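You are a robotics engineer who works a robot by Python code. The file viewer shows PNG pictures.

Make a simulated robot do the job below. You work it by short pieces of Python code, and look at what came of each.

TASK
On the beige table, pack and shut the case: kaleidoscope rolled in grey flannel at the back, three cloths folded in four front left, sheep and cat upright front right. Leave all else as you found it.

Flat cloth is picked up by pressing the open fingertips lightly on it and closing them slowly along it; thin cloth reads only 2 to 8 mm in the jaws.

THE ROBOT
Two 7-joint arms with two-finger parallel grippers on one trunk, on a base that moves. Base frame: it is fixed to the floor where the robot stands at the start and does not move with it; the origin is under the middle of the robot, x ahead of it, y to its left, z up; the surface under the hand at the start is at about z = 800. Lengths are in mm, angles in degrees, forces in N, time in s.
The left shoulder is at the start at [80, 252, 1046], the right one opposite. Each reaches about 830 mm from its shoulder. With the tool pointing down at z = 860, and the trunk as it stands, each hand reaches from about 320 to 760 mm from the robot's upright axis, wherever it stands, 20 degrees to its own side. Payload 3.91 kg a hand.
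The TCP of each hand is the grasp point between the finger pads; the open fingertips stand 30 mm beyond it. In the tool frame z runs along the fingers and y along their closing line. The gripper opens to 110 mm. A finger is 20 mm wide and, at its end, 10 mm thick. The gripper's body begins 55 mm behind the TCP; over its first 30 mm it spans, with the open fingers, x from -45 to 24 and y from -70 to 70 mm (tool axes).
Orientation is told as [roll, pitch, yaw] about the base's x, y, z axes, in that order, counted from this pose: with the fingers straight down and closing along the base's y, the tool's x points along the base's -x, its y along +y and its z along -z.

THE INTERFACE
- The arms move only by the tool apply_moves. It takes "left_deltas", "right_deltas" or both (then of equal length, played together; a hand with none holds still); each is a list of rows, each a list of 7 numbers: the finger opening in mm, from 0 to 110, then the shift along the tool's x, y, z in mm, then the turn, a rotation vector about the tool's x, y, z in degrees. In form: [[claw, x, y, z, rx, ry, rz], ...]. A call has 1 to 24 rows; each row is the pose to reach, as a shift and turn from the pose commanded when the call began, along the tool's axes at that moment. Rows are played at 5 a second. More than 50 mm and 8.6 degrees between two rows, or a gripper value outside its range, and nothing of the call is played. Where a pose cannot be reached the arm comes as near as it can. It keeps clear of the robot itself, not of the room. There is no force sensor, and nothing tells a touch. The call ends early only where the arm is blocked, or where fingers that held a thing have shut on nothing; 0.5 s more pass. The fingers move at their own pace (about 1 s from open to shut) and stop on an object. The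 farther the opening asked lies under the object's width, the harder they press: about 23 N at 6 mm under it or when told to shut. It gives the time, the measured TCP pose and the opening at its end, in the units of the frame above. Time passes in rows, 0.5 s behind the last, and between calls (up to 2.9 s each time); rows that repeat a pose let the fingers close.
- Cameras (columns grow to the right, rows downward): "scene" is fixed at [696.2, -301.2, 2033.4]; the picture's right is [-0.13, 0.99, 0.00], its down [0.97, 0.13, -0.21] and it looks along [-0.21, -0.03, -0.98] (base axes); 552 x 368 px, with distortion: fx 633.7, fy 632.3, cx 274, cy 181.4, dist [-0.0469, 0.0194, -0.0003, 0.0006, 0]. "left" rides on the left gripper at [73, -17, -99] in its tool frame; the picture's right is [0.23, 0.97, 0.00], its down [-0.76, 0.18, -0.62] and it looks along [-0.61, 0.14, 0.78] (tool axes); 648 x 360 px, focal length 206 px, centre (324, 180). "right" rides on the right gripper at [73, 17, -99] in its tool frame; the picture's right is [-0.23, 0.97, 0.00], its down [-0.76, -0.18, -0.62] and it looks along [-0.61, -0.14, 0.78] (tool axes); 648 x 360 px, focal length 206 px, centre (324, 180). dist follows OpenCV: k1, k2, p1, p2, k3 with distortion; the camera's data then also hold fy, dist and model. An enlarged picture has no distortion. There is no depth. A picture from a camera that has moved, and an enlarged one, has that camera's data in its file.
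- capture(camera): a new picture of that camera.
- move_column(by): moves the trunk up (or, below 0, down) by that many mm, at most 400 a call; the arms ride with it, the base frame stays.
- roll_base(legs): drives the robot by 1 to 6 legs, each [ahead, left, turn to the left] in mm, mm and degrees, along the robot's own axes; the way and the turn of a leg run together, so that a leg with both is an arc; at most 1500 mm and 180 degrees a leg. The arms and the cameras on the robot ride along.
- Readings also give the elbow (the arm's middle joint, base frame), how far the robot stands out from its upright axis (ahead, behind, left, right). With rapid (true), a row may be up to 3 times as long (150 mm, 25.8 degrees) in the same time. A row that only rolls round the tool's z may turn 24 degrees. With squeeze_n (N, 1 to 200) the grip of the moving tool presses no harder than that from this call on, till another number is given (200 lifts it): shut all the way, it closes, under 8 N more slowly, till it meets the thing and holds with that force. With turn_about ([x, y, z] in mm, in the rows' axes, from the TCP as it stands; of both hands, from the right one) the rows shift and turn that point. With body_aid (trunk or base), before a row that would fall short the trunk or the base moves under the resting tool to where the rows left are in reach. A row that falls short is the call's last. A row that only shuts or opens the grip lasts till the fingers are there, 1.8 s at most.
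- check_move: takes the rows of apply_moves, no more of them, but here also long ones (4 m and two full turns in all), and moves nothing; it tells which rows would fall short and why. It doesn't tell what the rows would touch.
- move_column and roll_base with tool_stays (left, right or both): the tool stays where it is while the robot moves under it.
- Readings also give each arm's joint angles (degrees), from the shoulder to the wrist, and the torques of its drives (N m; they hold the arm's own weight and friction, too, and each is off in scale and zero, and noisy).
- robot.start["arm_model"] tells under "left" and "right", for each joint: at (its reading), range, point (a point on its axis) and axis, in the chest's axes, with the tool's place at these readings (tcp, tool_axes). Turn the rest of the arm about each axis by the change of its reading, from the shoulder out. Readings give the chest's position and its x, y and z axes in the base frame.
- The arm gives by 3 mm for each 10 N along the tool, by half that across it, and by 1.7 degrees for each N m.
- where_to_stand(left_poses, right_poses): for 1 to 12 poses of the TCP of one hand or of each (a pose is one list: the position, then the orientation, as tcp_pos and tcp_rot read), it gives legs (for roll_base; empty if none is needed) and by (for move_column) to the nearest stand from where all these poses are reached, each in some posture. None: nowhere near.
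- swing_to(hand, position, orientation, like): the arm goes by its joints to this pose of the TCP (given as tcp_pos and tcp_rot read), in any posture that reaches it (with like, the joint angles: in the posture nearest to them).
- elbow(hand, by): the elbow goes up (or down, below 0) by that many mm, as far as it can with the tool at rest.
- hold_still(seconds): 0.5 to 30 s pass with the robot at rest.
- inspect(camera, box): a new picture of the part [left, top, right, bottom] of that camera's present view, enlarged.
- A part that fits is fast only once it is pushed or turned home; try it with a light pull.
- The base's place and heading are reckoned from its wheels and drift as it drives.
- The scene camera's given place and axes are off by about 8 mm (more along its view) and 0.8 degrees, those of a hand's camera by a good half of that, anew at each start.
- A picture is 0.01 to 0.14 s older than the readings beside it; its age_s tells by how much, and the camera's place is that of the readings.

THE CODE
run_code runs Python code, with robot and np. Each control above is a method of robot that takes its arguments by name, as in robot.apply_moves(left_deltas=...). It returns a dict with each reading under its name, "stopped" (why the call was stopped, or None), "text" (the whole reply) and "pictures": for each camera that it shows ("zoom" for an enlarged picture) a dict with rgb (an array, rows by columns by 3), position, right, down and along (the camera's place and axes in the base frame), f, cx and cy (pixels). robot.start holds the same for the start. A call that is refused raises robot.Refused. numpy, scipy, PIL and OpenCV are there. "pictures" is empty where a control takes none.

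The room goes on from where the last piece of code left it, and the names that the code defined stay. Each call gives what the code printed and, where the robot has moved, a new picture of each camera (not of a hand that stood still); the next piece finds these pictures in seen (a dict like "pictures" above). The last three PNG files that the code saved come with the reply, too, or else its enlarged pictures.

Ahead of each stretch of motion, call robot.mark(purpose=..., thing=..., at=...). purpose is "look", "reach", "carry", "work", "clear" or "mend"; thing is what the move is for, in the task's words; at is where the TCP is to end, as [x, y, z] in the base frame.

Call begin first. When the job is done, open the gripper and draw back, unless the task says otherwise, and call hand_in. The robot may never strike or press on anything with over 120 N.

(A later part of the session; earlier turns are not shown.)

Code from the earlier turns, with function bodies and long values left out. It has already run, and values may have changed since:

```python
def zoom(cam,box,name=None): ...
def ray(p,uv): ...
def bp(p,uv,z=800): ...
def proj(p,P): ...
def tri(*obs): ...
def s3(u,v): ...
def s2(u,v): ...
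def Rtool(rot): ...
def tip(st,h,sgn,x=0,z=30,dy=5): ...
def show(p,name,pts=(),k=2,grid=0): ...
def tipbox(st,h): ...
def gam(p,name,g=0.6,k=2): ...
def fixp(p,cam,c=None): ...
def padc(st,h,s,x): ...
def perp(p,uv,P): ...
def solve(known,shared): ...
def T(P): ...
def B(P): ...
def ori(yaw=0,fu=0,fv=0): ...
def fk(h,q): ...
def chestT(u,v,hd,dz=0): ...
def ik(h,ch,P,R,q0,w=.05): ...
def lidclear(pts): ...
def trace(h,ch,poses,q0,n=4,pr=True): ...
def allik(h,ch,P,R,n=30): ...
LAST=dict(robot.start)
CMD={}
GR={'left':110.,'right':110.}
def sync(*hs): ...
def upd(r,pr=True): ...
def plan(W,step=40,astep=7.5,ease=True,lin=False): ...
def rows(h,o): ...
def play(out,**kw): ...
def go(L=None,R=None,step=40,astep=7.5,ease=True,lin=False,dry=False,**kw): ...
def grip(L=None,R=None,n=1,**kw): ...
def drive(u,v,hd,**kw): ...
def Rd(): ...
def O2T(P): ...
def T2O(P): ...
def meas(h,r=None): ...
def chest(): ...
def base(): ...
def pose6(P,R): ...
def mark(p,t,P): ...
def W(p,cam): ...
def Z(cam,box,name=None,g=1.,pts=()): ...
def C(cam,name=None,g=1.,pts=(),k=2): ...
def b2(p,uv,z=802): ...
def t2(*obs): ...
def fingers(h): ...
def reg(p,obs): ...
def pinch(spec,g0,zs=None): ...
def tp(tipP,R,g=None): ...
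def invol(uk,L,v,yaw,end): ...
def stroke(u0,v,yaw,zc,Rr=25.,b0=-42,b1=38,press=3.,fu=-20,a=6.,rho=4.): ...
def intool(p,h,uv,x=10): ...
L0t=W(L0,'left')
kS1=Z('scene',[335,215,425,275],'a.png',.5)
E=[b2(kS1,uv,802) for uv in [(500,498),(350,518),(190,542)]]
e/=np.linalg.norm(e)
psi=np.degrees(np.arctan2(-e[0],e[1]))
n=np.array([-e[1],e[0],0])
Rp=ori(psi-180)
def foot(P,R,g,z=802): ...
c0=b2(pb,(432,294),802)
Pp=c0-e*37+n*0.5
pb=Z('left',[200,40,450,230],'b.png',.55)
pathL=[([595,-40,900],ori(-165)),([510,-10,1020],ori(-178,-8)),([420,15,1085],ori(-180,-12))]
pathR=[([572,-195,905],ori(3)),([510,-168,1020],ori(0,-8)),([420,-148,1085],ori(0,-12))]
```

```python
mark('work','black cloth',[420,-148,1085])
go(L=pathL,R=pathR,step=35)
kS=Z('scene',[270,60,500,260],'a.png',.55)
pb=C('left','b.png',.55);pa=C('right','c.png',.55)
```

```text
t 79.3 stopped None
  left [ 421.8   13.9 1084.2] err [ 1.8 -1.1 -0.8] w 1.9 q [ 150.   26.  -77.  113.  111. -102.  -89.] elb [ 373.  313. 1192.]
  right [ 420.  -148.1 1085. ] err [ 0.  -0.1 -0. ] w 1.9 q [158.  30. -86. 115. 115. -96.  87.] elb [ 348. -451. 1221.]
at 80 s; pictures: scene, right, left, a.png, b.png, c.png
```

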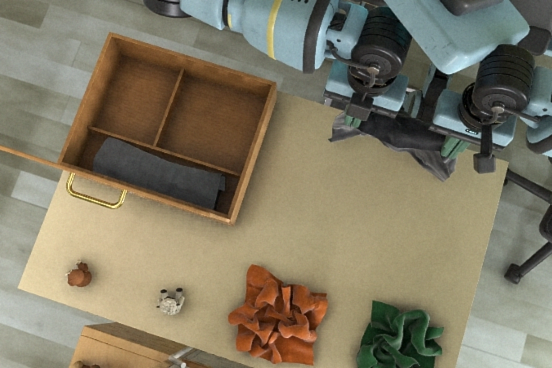

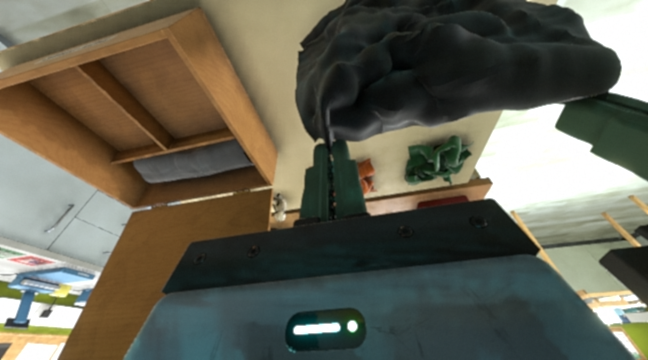

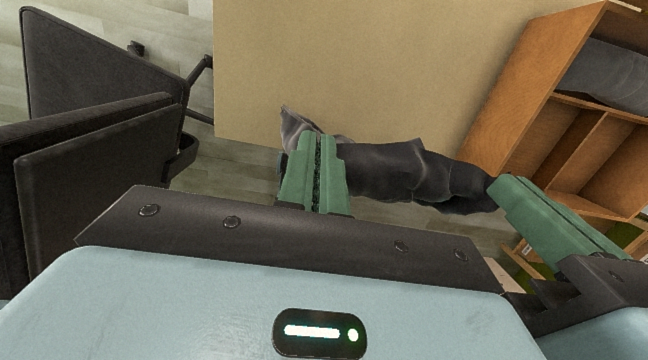

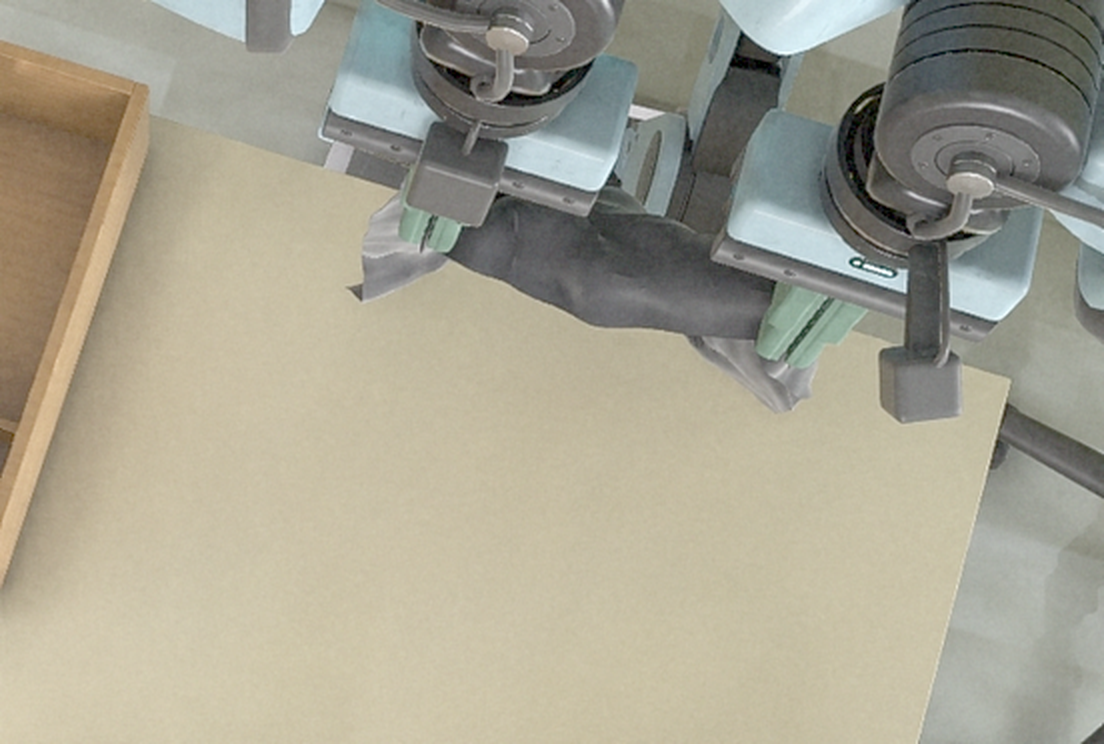

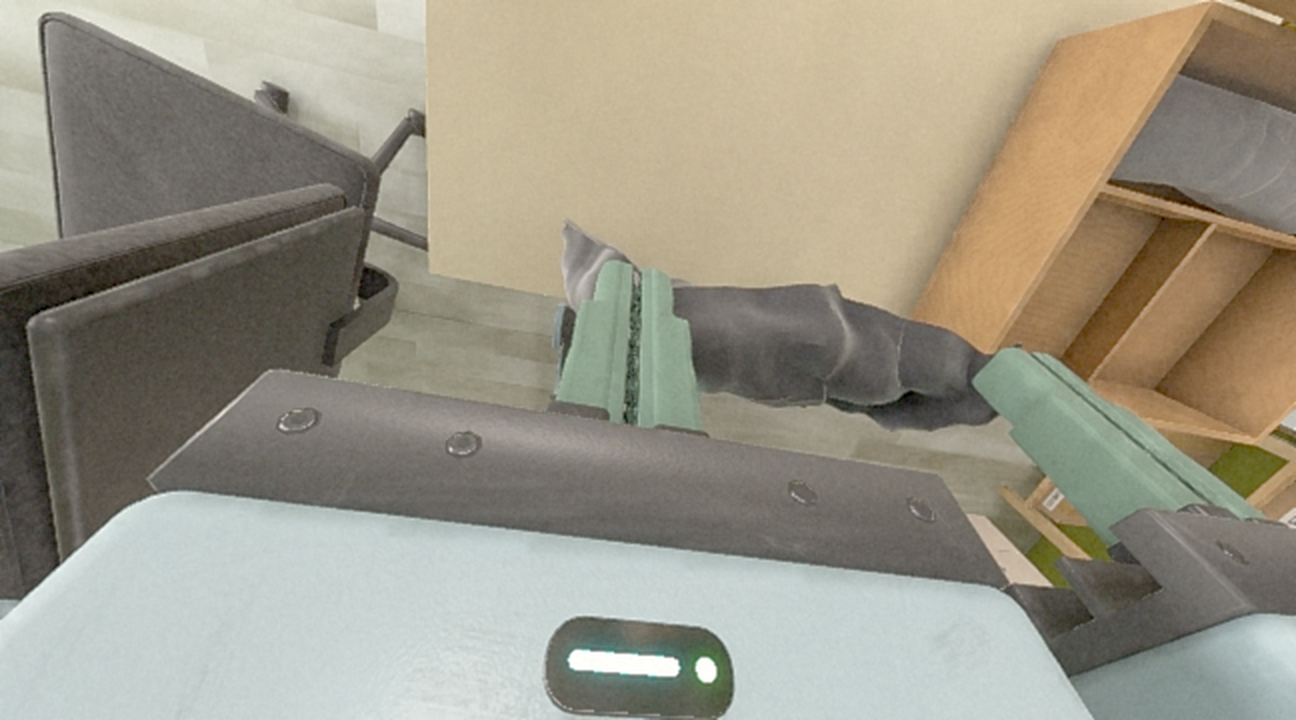

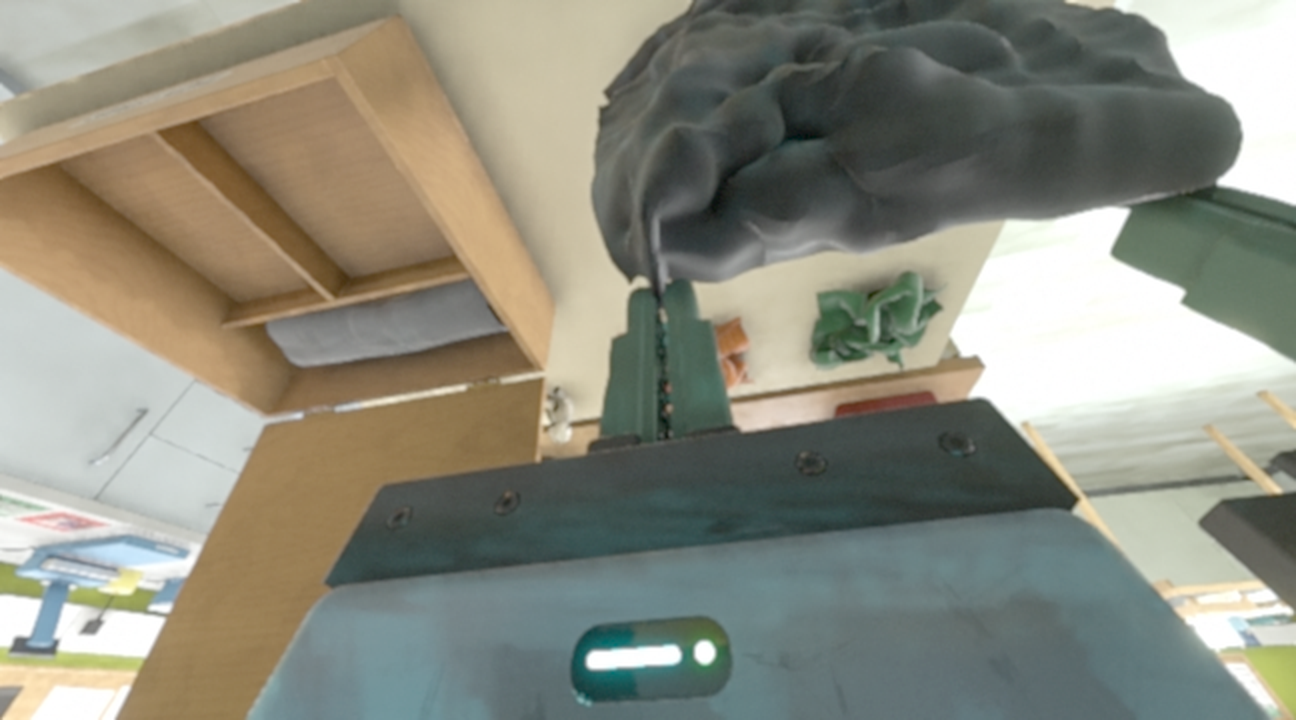

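```python
print('bottom L',t2((kS,(790,410)),(pb,(567,220))),'bottom R',t2((kS,(348,288)),(pa,(603,93))))
print('top edge kink',t2((kS,(600,327)),(pb,(836,286))))
print('chair bottom',t2((pb,(362,208)),(L0t,(915,130))))
o0,d0=ray(L0t,s2(915,130));_,d1=ray(L0t,s2(1296,240)); nn=np.cross(d0,d1); o,d=ray(pb,s2(35,320)); print('chair top',o+d*((o0-o)@nn)/(d@nn))
```

```text
bottom L (array([426.3,  49.2, 943.9]), [3.1, 3.1]) bottom R (array([ 409.4, -171.6,  862.4]), [0.4, 0.4])
top edge kink (array([ 444.1,  -62.1, 1046.8]), [0.4, 0.4])
chair bottom (array([318.5, 374. , 565.2]), [3.9, 3.9])
chair top [310.  342.2 959. ]
at 80 s; pictures: none, as the robot has not moved
```

```python
pb2=Z('left',[250,90,510,230],'a.png',.5);pa2=Z('right',[280,0,648,160],'b.png',.5)
kS2=Z('scene',[320,95,470,195],'c.png',.5)
```

```text
at 82 s; pictures: a.png, b.png, c.png
```

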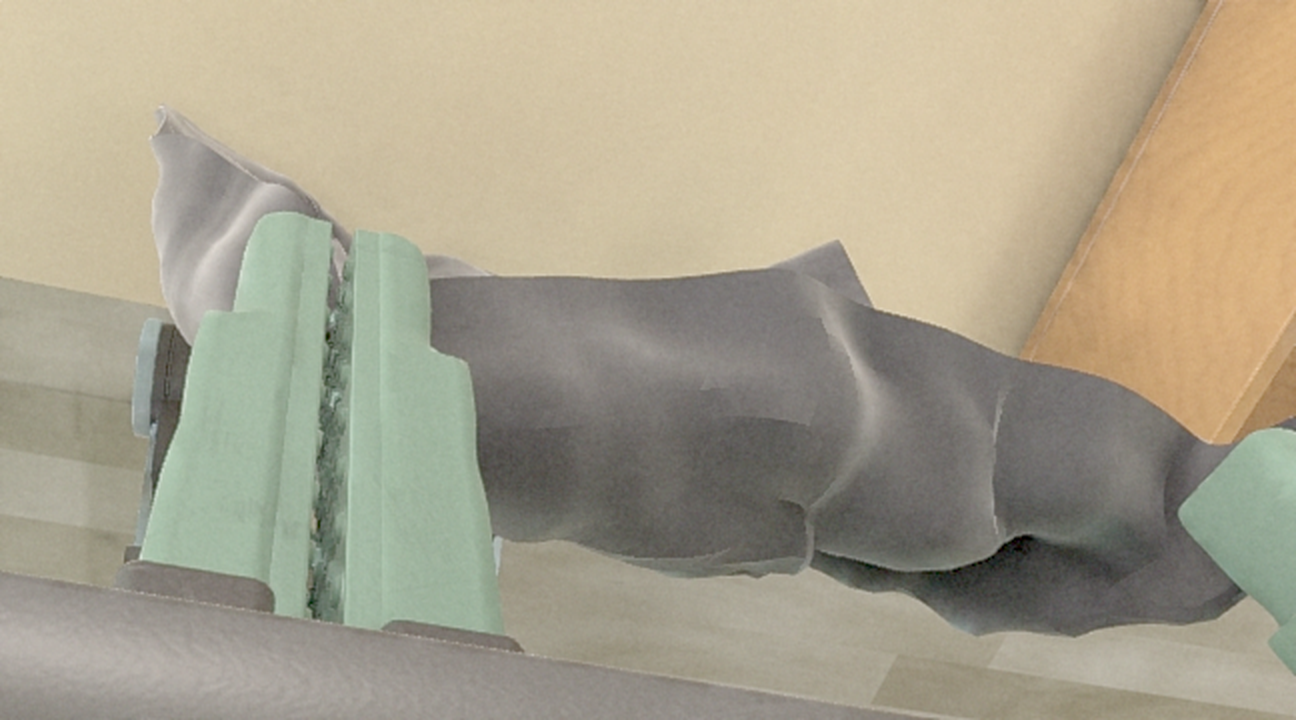

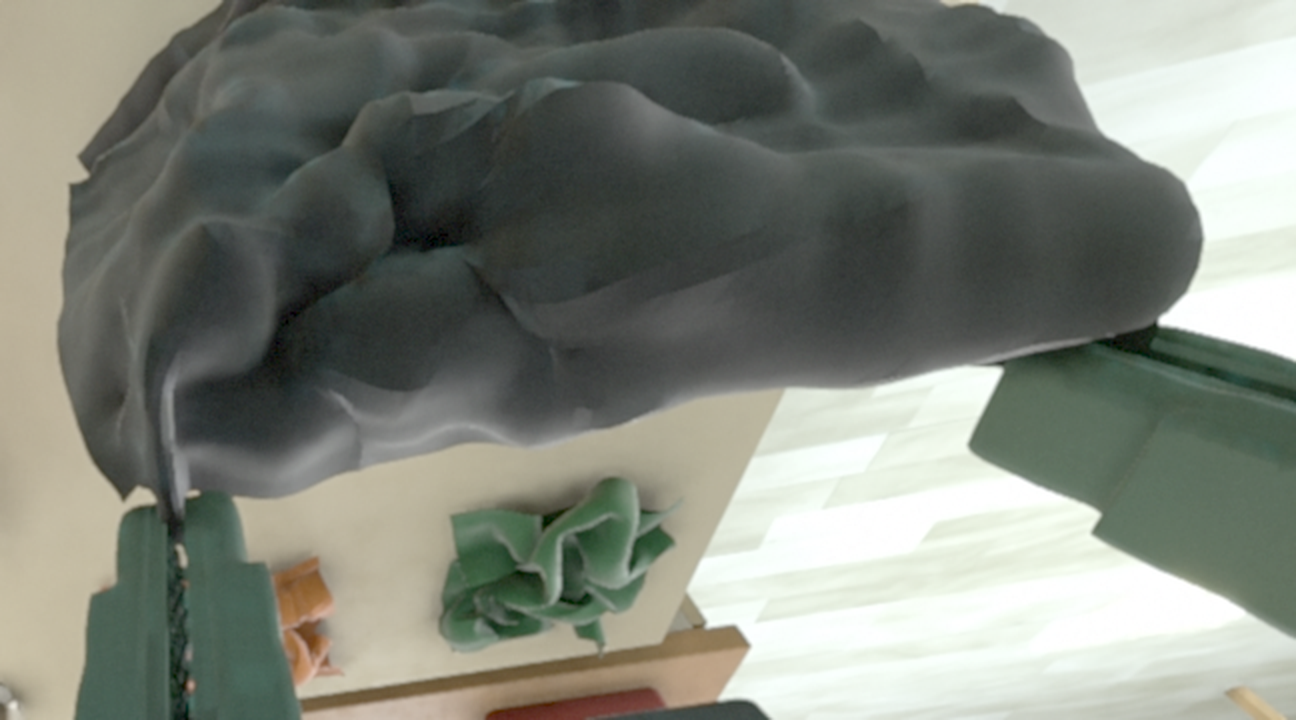

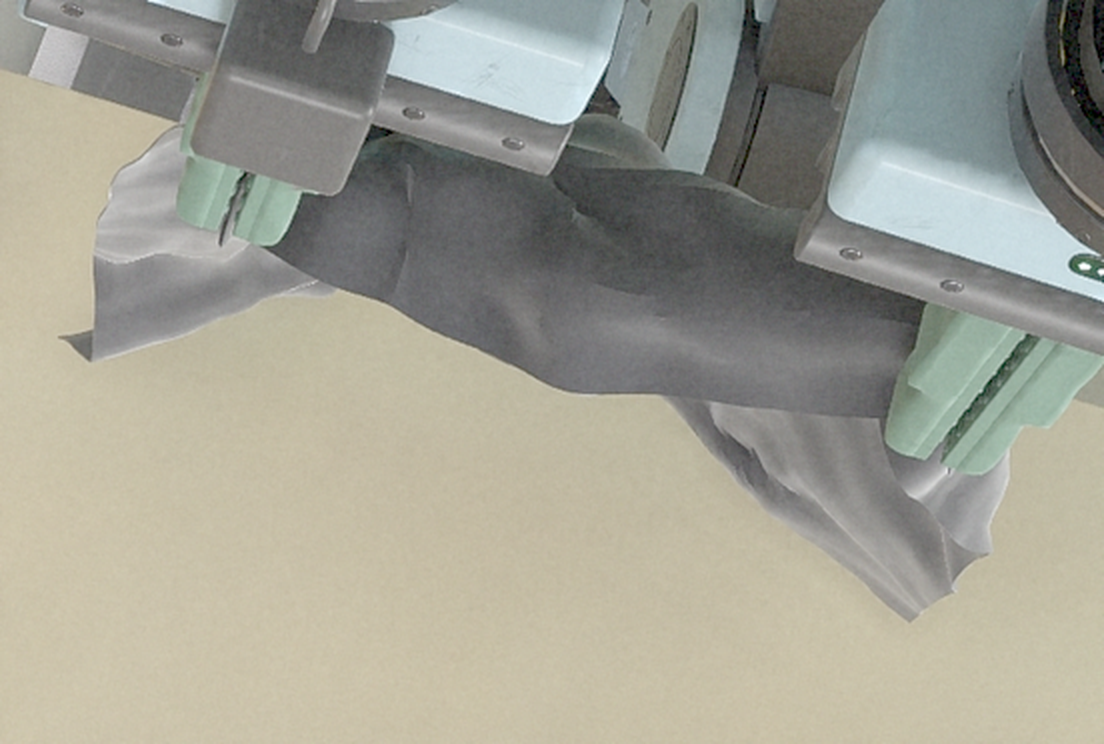

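```python
print('L',t2((kS2,(912,620)),(pb2,(162,105))),t2((kS2,(990,553)),(pb2,(150,137))))
print('R',t2((kS2,(60,337)),(pa2,(80,157))),t2((kS2,(92,360)),(pb2,(838,240)),(pa2,(70,185))))
print('kink',t2((kS2,(560,391)),(pb2,(790,268))))
```

```text
L (array([405.9,  68.5, 809.1]), [0.6, 0.6]) (array([422.3,  54. , 948.9]), [0.1, 0.1])
R (array([ 412.1, -172.5,  845.8]), [1.0, 1.0]) (array([ 418.1, -169.5,  853.8]), [5.8, 2.3, 7.6])
kink (array([ 440. ,  -63.6, 1029.7]), [0.2, 0.2])
at 82 s; pictures: none, as the robot has not moved
```

```python
def two(seq,vL,vR,yL,yR):
    return [tp([u,vL,z],ori(yL,fu)) for u,z,fu in seq],[tp([u,vR,z],ori(yR,fu)) for u,z,fu in seq]
seq=[(385,1050,-5),(405,1015,0),(480,942,0),(570,858,0),(628,812,0)]
pl,pr_=two(seq,18,-157,-180,0)
mark('work','black cloth',pr_[-1][0])
go(L=pl,R=pr_,step=26)
kS=Z('scene',[270,110,500,300],'a.png',.55)
```

```text
t 83.0 stopped None
  left [ 421.9   13.7 1084.1] err [-206.1   -4.3  242.1] w 1.9 q [ 150.   26.  -77.  113.  110. -102.  -89.] elb [ 373.  312. 1192.]
  right [ 401.  -152.6 1084.5] err [-227.     4.4  242.5] w 1.9 q [156.  30. -81. 117. 117. -98.  90.] elb [ 354. -454. 1211.]
at 83 s; pictures: scene, right, a.png
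```

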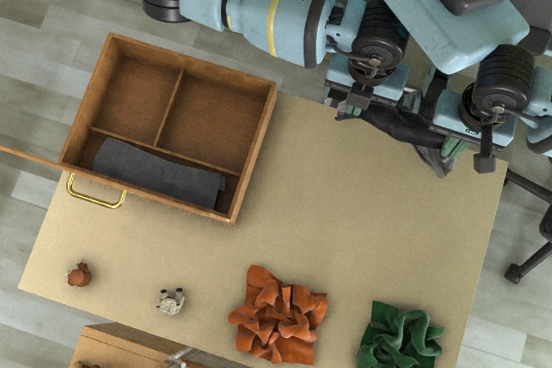

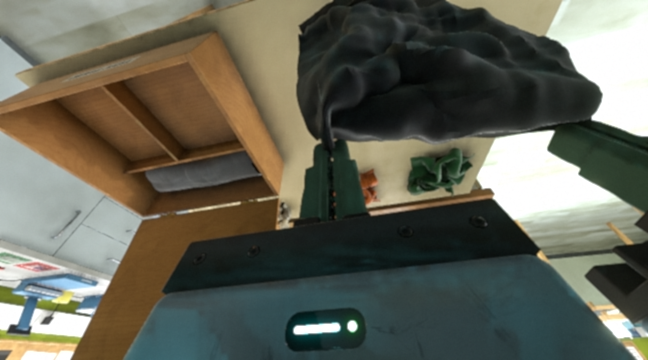

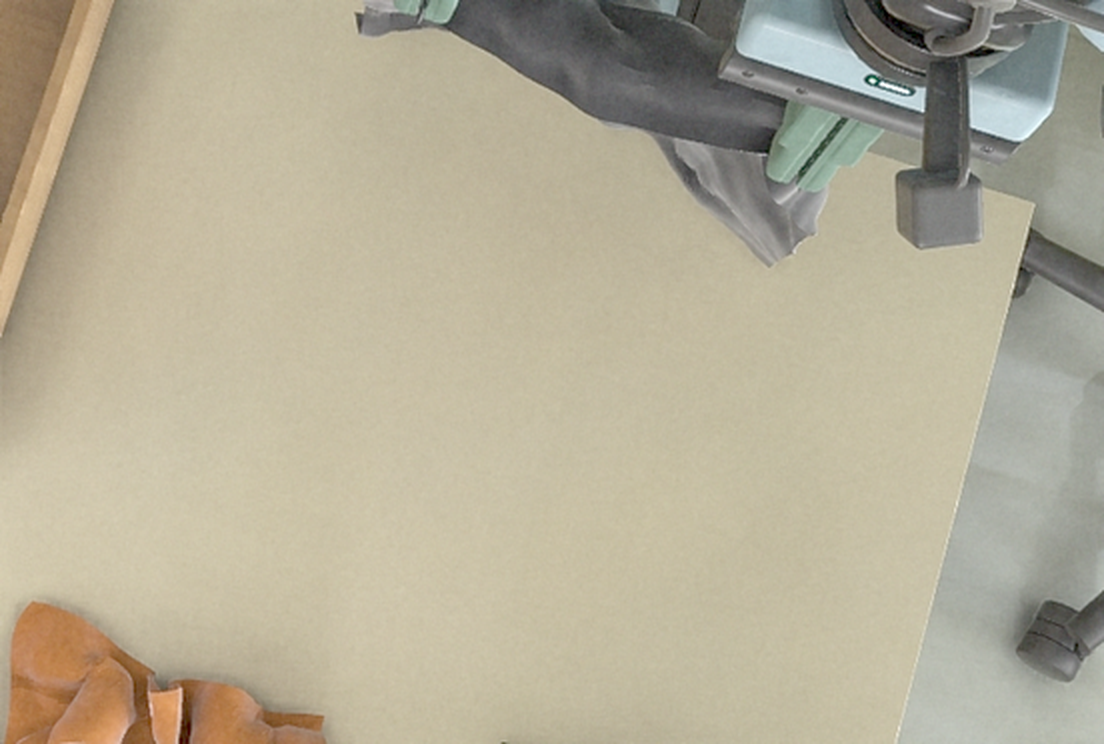

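```python
print(LAST['text'][:700])
sync()
def play(out,check=True,**kw):
    N=len(next(iter(out.values()))); nc=int(np.ceil(N/24)); m=int(np.ceil(N/nc))
    if check and N>1:
        idx=sorted(set(np.linspace(0,N-1,min(N,24)).round().astype(int)))
        t=robot.check_move(**{h+'_deltas':rows(h,[o[i] for i in idx]) for h,o in out.items()})['text']
        if 'every row is in reach' not in t: print(t); raise RuntimeError('not in reach')
    for i in range(0,N,m):
        r=robot.apply_moves(**{h+'_deltas':rows(h,o[i:i+m]) for h,o in out.items()},**kw)
        for h,o in out.items(): e=o[i:i+m][-1]; CMD[h]=(e[0],e[1]); GR[h]=e[2]
        upd(r,pr=False); off=max(np.linalg.norm(meas(h)[0]-CMD[h][0]) for h in out)
        if i+m>=N or r['stopped'] or off>12:
            print('t',r['clock'],*['| %s %s err %s w %.1f q %s'%(h[0],meas(h)[0],meas(h)[0]-CMD[h][0],LAST[h+'_gripper_width'],np.round(LAST[h+'_joint angles']).astype(int)) for h in out])
        if r['stopped'] or off>12:
            print(r['stopped'],r['text'][:400]); sync(*out); raise RuntimeError('stopped')
    return r
seq=[(418,1030,-6),(440,990,0),(490,942,0),(575,860,0),(635,812,0)]
pl,pr_=two(seq,18,-157,-180,0)
go(L=pl,R=pr_,step=26,dry=True);
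```

```text
clock: 83.0
left_tcp_pos: [417.4, -62.9, 1084.1]
left_tcp_rot: [0.0, 11.9, 169.5]
left_gripper_width: 1.9
left_joint angles: [150.2, 26.4, -77.1, 113.3, 110.5, -102.0, -89.4]
left_joint torques: [14.3, 2.23, 7.28, -2.75, -0.36, 0.0, -0.13]
left_elbow: [424.1, 239.1, 1192.1]
left hand out of reach, approached as far as the arm can: row 1 (row 1: the arm would meet the robot's body; short by 19.0 mm and 2.0 degrees)
right_tcp_pos: [366.6, -222.6, 1084.5]
right_tcp_rot: [0.0, -9.8, -10.4]
right_gripper_width: 1.9
right_joint angles: [155.6, 30.1, -81.4, 116.9, 116.6, -98.2, 90.2]
right_joint torques: [12.24, -1.07, 5.69, -4.41, -0.02, -0.22, -0.09]
right_elbow: [265.2, -511.0, 1211.0]
left join
15 rows; every row is in reach
at 85 s; pictures: scene
```

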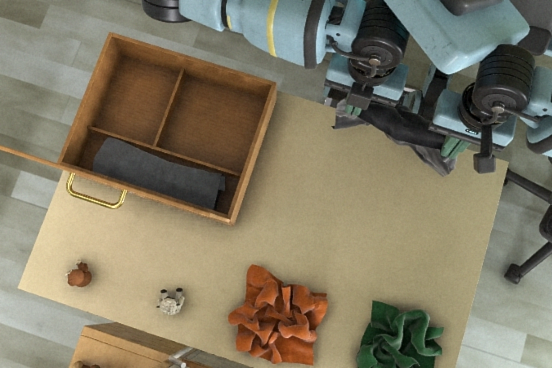

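```python
seq=[(412,1035,-5),(440,995,0),(500,942,0),(588,860,0),(650,812,0)]
pl,pr_=two(seq,18,-157,-180,0)
mark('work','black cloth',pr_[-1][0])
go(L=pl,R=pr_,step=26)
kS=Z('scene',[270,110,500,300],'a.png',.55)
pb=C('left','b.png',.55);pa=C('right','c.png',.55)
```

```text
t 88.6 | l [649.4  18.2 841.4] err [-0.6  0.2 -0.6] w 1.9 q [ 123   13  -92   63   91  -88 -130] | r [ 648.7 -156.6  841.2] err [-1.3  0.4 -0.8] w 1.9 q [126  15 -97  65  95 -85  50]
at 89 s; pictures: scene, right, left, a.png, b.png, c.png
```

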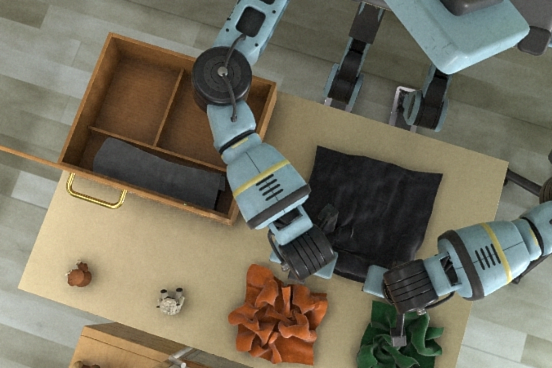

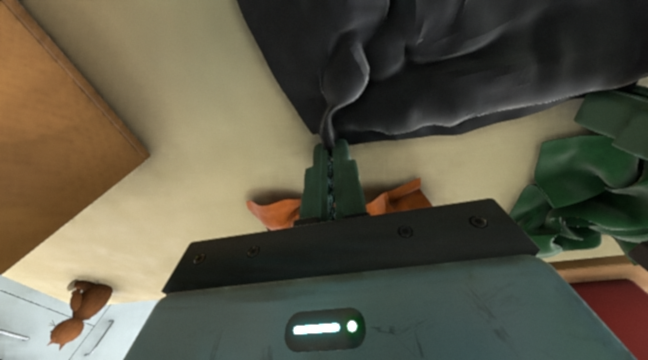

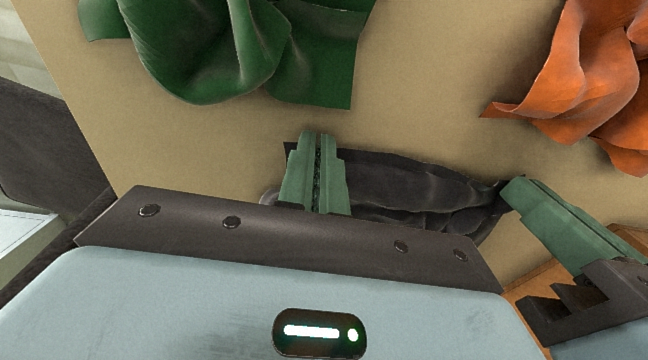

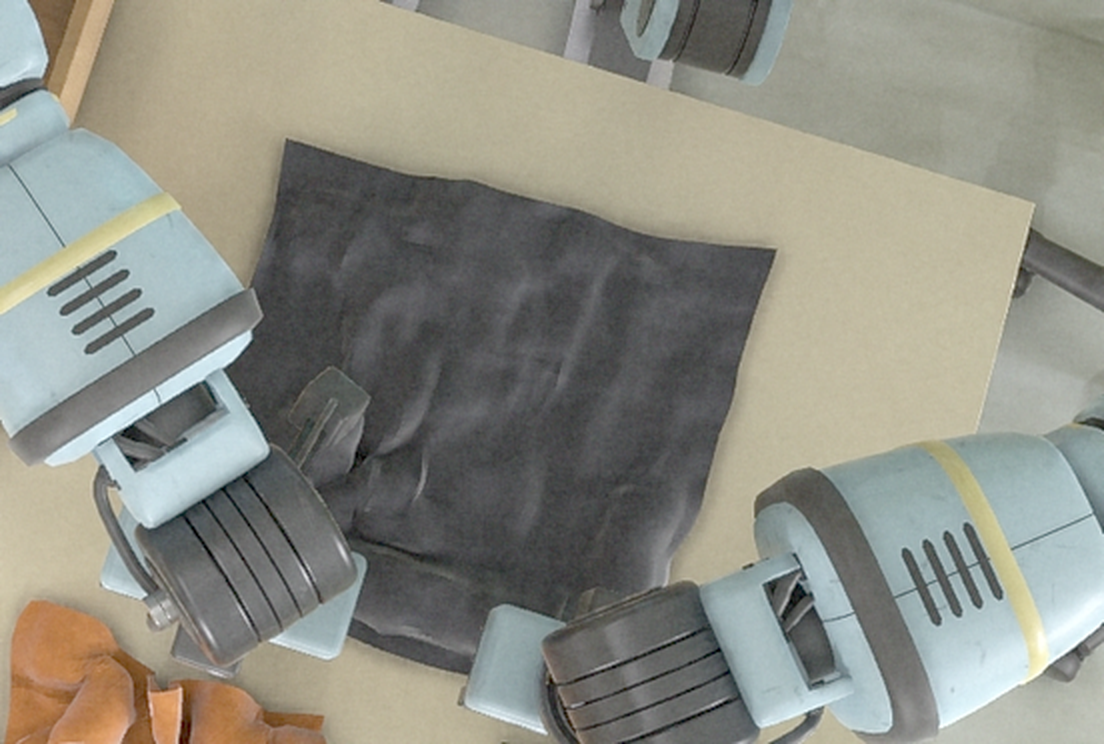

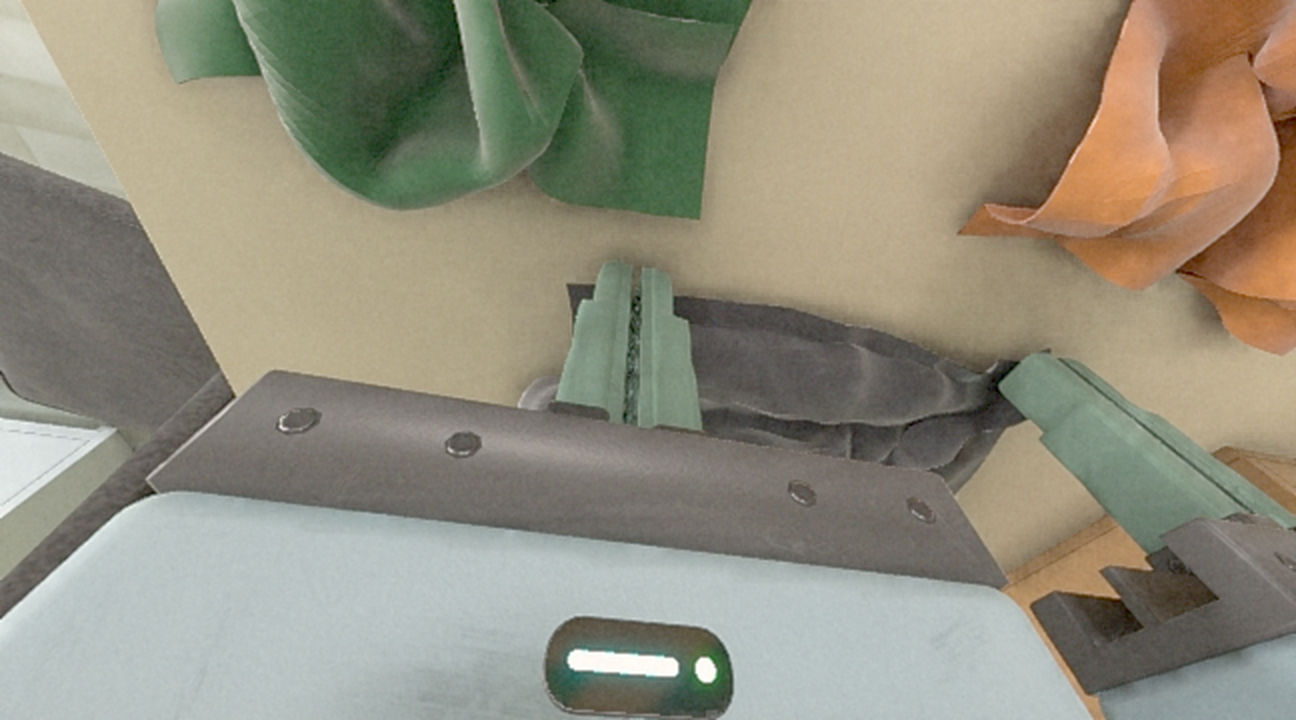

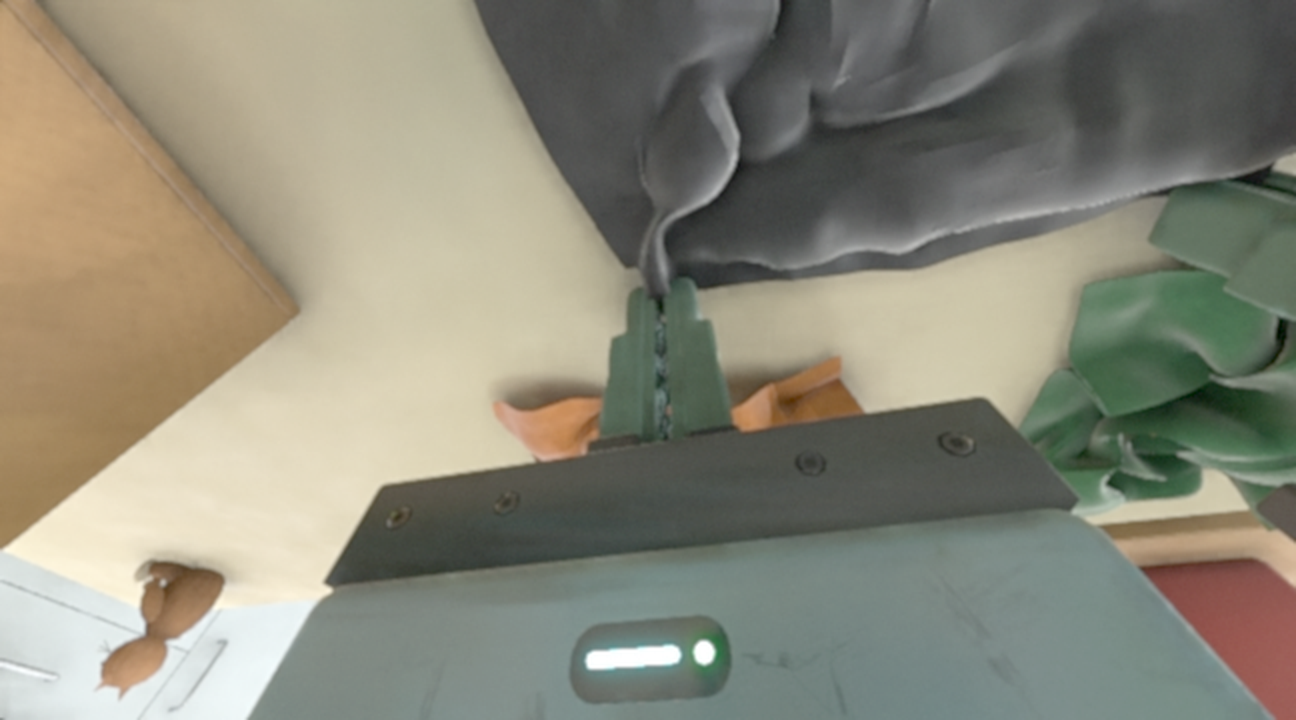

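```python
print('near',[b2(kS,uv,803) for uv in [(287,138),(470,180),(650,235),(776,249)]],'left',b2(kS,(700,515),803),'far',b2(kS,(420,662),803))
print('FL',b2(pb,(567,284),806),'FR',b2(pb,(1050,350),812),'right edge',b2(pa,(625,265),803),b2(pa,(478,5),803))
mark('work','black cloth',[662,-170,833])
go(L=[([660,19,838],),([663,19,833],)],R=[([660,-158,838],),([663,-158,834],)],step=7)
def unpinch(spec,g1):
    gs=np.linspace(13,g1,3)
    return play({h:[(CMD[h][0]+np.array(d,float)*(g-2)/(g1-2),CMD[h][1],g) for g in gs] for h,d in spec.items()})
unpinch({'left':[0,12,0],'right':[0,-12,0]},26)
mark('reach','black cloth',[650,-180,875])
go(L=[([660,36,858],),([650,45,880],ori(-135)),([645,48,880],ori(-90),24)],R=[([660,-171,858],),([645,-175,880],ori(45,-3)),([635,-178,880],ori(90,-6),24)],step=30,astep=8)
kS=Z('scene',[270,110,500,300],'a.png',.55)
pb=Z('left',[130,20,450,230],'b.png',.55);pa=Z('right',[200,20,520,230],'c.png',.55)
```

```text
near [array([ 416.5, -191. ,  803. ]), array([408.5, -95. , 803. ]), array([407.6,   0.8, 803. ]), array([394.6,  64. , 803. ])] left [537.9  63.6 803. ] far [651.2 -48.5 803. ]
FL [644.1  40.8 806. ] FR [ 661.9 -144.1  812. ] right edge [ 633.1 -168.3  803. ] [ 555.  -186.7  803. ]
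t 90.4 | l [662.2  19.  834.6] err [-0.8  0.   1.6] w 1.9 q [ 122   11  -92   58   90  -88 -133] | r [ 662.2 -158.1  834.2] err [-0.8 -0.1  0.2] w 1.9 q [124  13 -97  60  94 -85  46]
t 91.4 | l [662.2  30.6 834.6] err [-0.8 -0.4  1.6] w 25.4 q [ 123   12  -94   59   91  -87 -133] | r [ 662. -169.  834.] err [-1.  1.  0.] w 26.2 q [124  15 -96  61  94 -85  46]
t 94.7 | l [645.2  48.3 879.8] err [ 0.2  0.3 -0.2] w 25.4 q [128  18 -93  68  94 -90 -40] | r [ 633.9 -178.3  878.5] err [-1.1 -0.3 -1.5] w 23.2 q [129  23 -95  79  91 -85 -34]
at 95 s; pictures: scene, right, left, a.png, b.png, c.png
```

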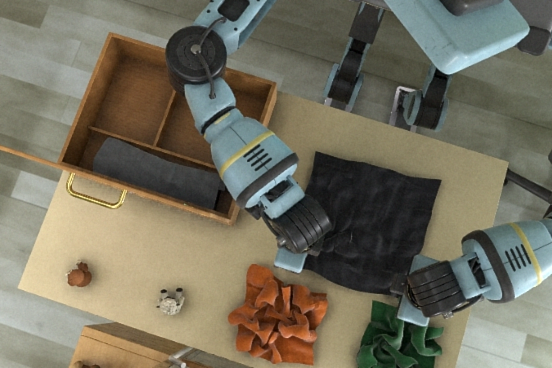

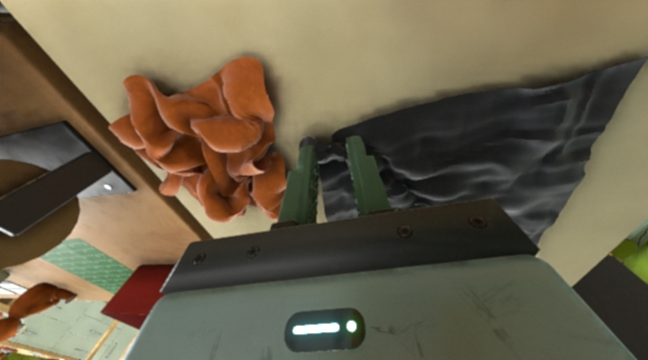

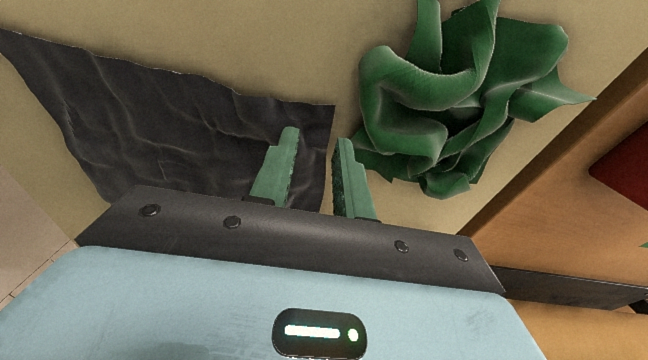

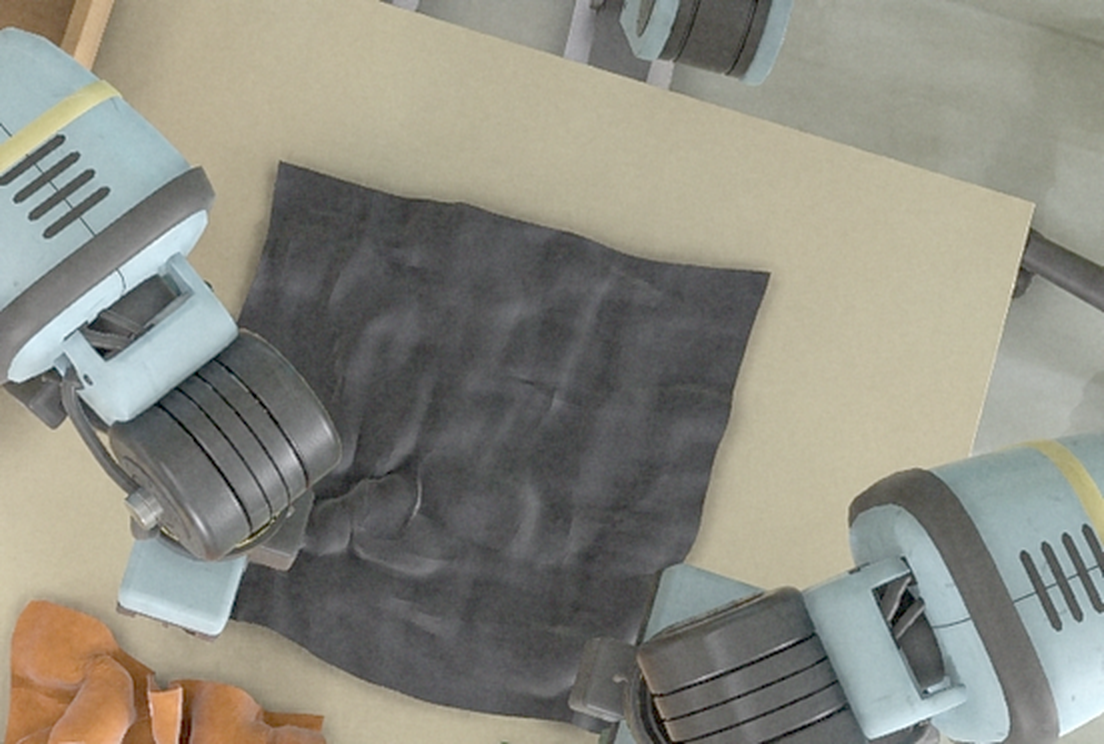

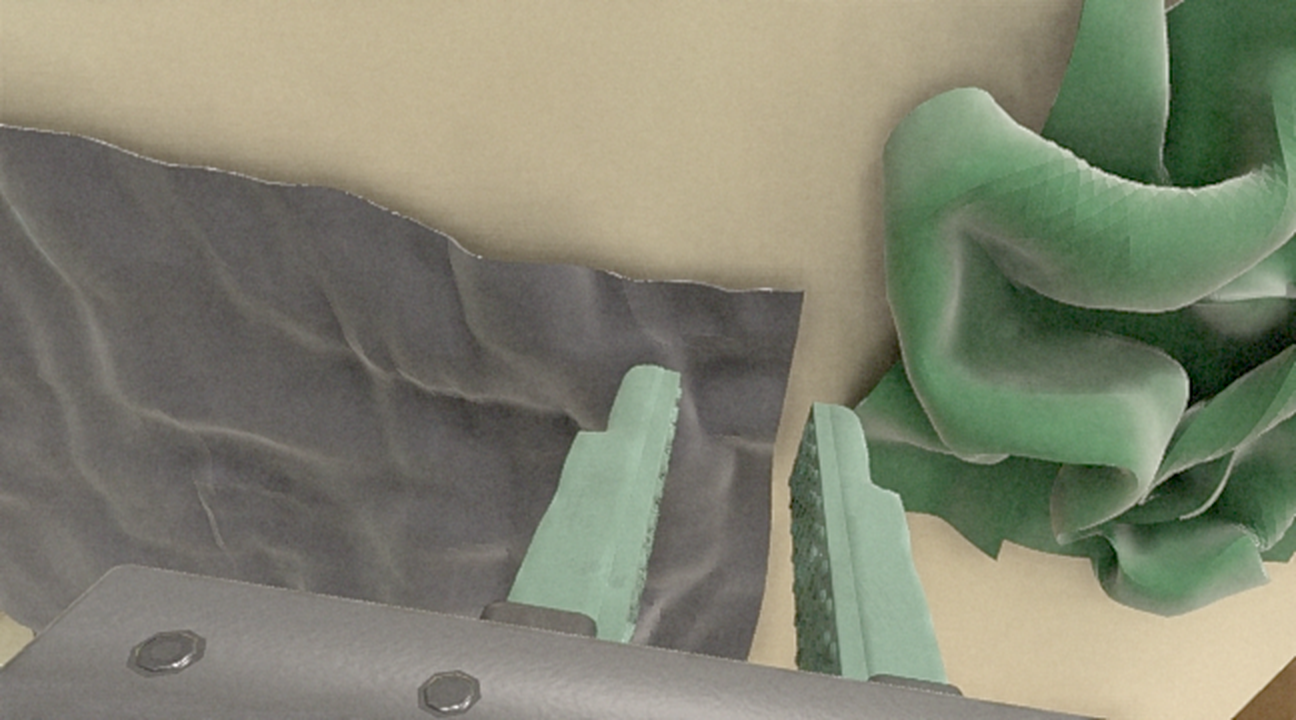

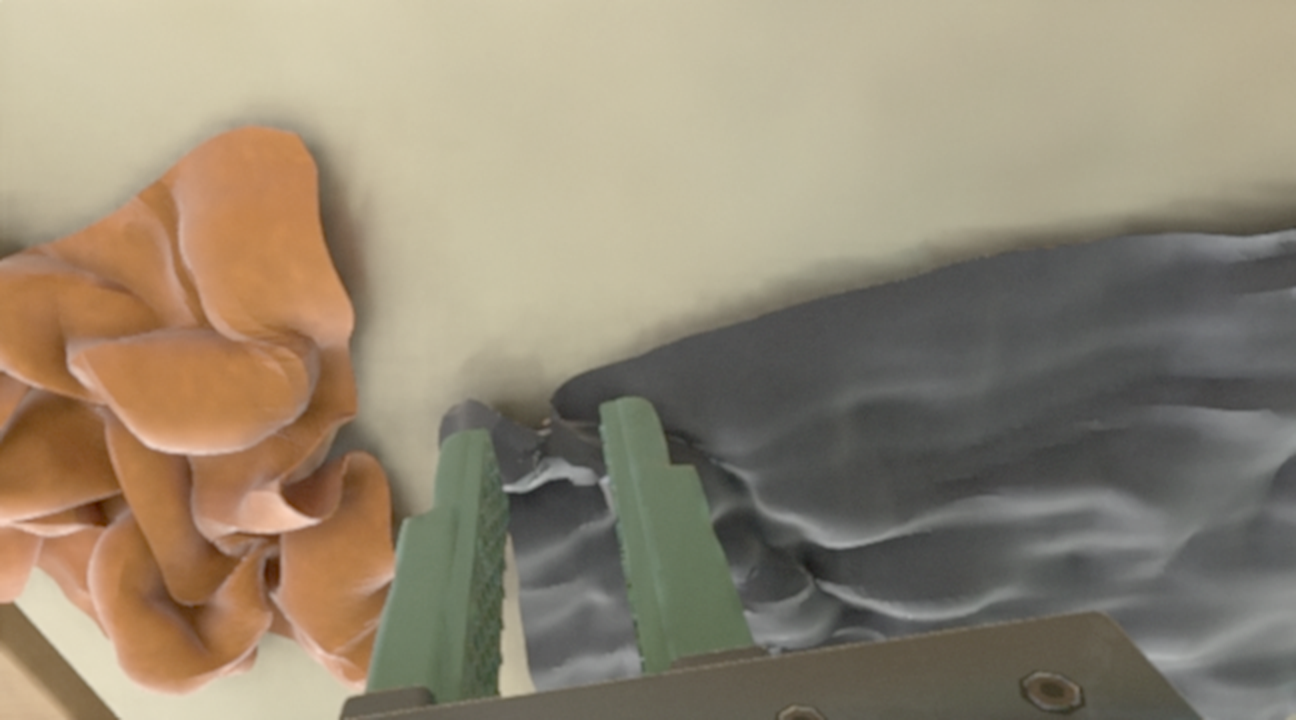

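```python
pa2=Z('right',[280,115,390,185],'c.png',.5)
print('near',[b2(kS,uv,803) for uv in [(281,161),(470,205),(640,258),(771,272)]],'far',[b2(kS,uv,803) for uv in [(235,620),(400,693),(565,722)]])
print('FL',b2(pb,(804,291),804),b2(pb,(776,440),804),b2(pb,(630,280),804))
print('FR?',[b2(pa,uv,806) for uv in [(470,401),(440,440),(552,402),(505,490),(530,690),(700,335),(1000,252)]])
```

```text
near [array([ 429.1, -190.3,  803. ]), array([421.1, -91.2, 803. ]), array([420.8,  -0.8, 803. ]), array([407. ,  64.7, 803. ])] far [array([ 660. , -141.8,  803. ]), array([668.8, -53.6, 803. ]), array([657. ,  27.8, 803. ])]
FL [657.4  63.8 804. ] [660.3  21.8 804. ] [615.5  56.8 804. ]
FR? [array([ 663.6, -172.6,  806. ]), array([ 675.5, -162.1,  806. ]), array([ 641.5, -168.5,  806. ]), array([ 661.1, -142.4,  806. ]), array([673.7, -51.1, 806. ]), array([ 601.6, -180.3,  806. ]), array([ 536.4, -187.8,  806. ])]
at 95 s; pictures: c.png
```

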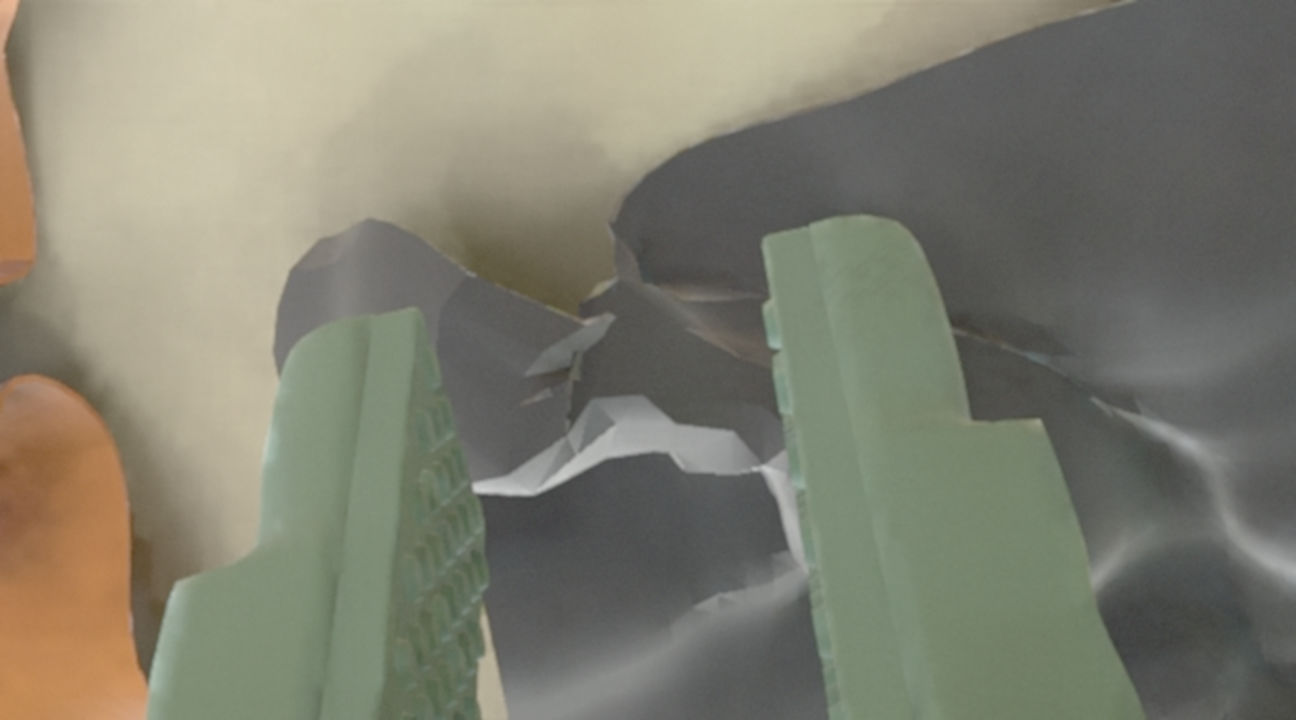

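```python
PL=np.array([642,54,832.]);PR=np.array([655,-172,832.])
mark('reach','black cloth',PR)
go(L=[(PL+[0,0,22],ori(-90),24),(PL+[0,0,6],),(PL,)],R=[(PR+[0,0,24],ori(90),24),(PR+[0,0,6],),(PR,)],step=[20,14,6])
mark('work','black cloth',PR+[-11,0,0])
pinch({'left':[-11,0,0],'right':[-11,0,0]},24)
pb=Z('left',[200,60,450,200],'b.png',.55);pa=Z('right',[200,60,450,200],'c.png',.55)
```

```text
t 96.2 | l [641.7  54.3 834.4] err [-0.3  0.3  2.4] w 22.7 q [124  19 -94  70  92 -86 -40] | r [ 654.5 -172.2  834. ] err [-0.5 -0.2  2. ] w 23.0 q [125  16 -97  64  94 -85 -42]
t 97.5 | l [631.2  53.9 834.4] err [ 0.2 -0.1  2.4] w 7.3 q [123  20 -94  73  91 -86 -38] | r [ 644.4 -171.7  834. ] err [0.4 0.3 2. ] w 2.2 q [125  18 -97  68  94 -85 -40]
at 97 s; pictures: scene, right, left, b.png, c.png
```

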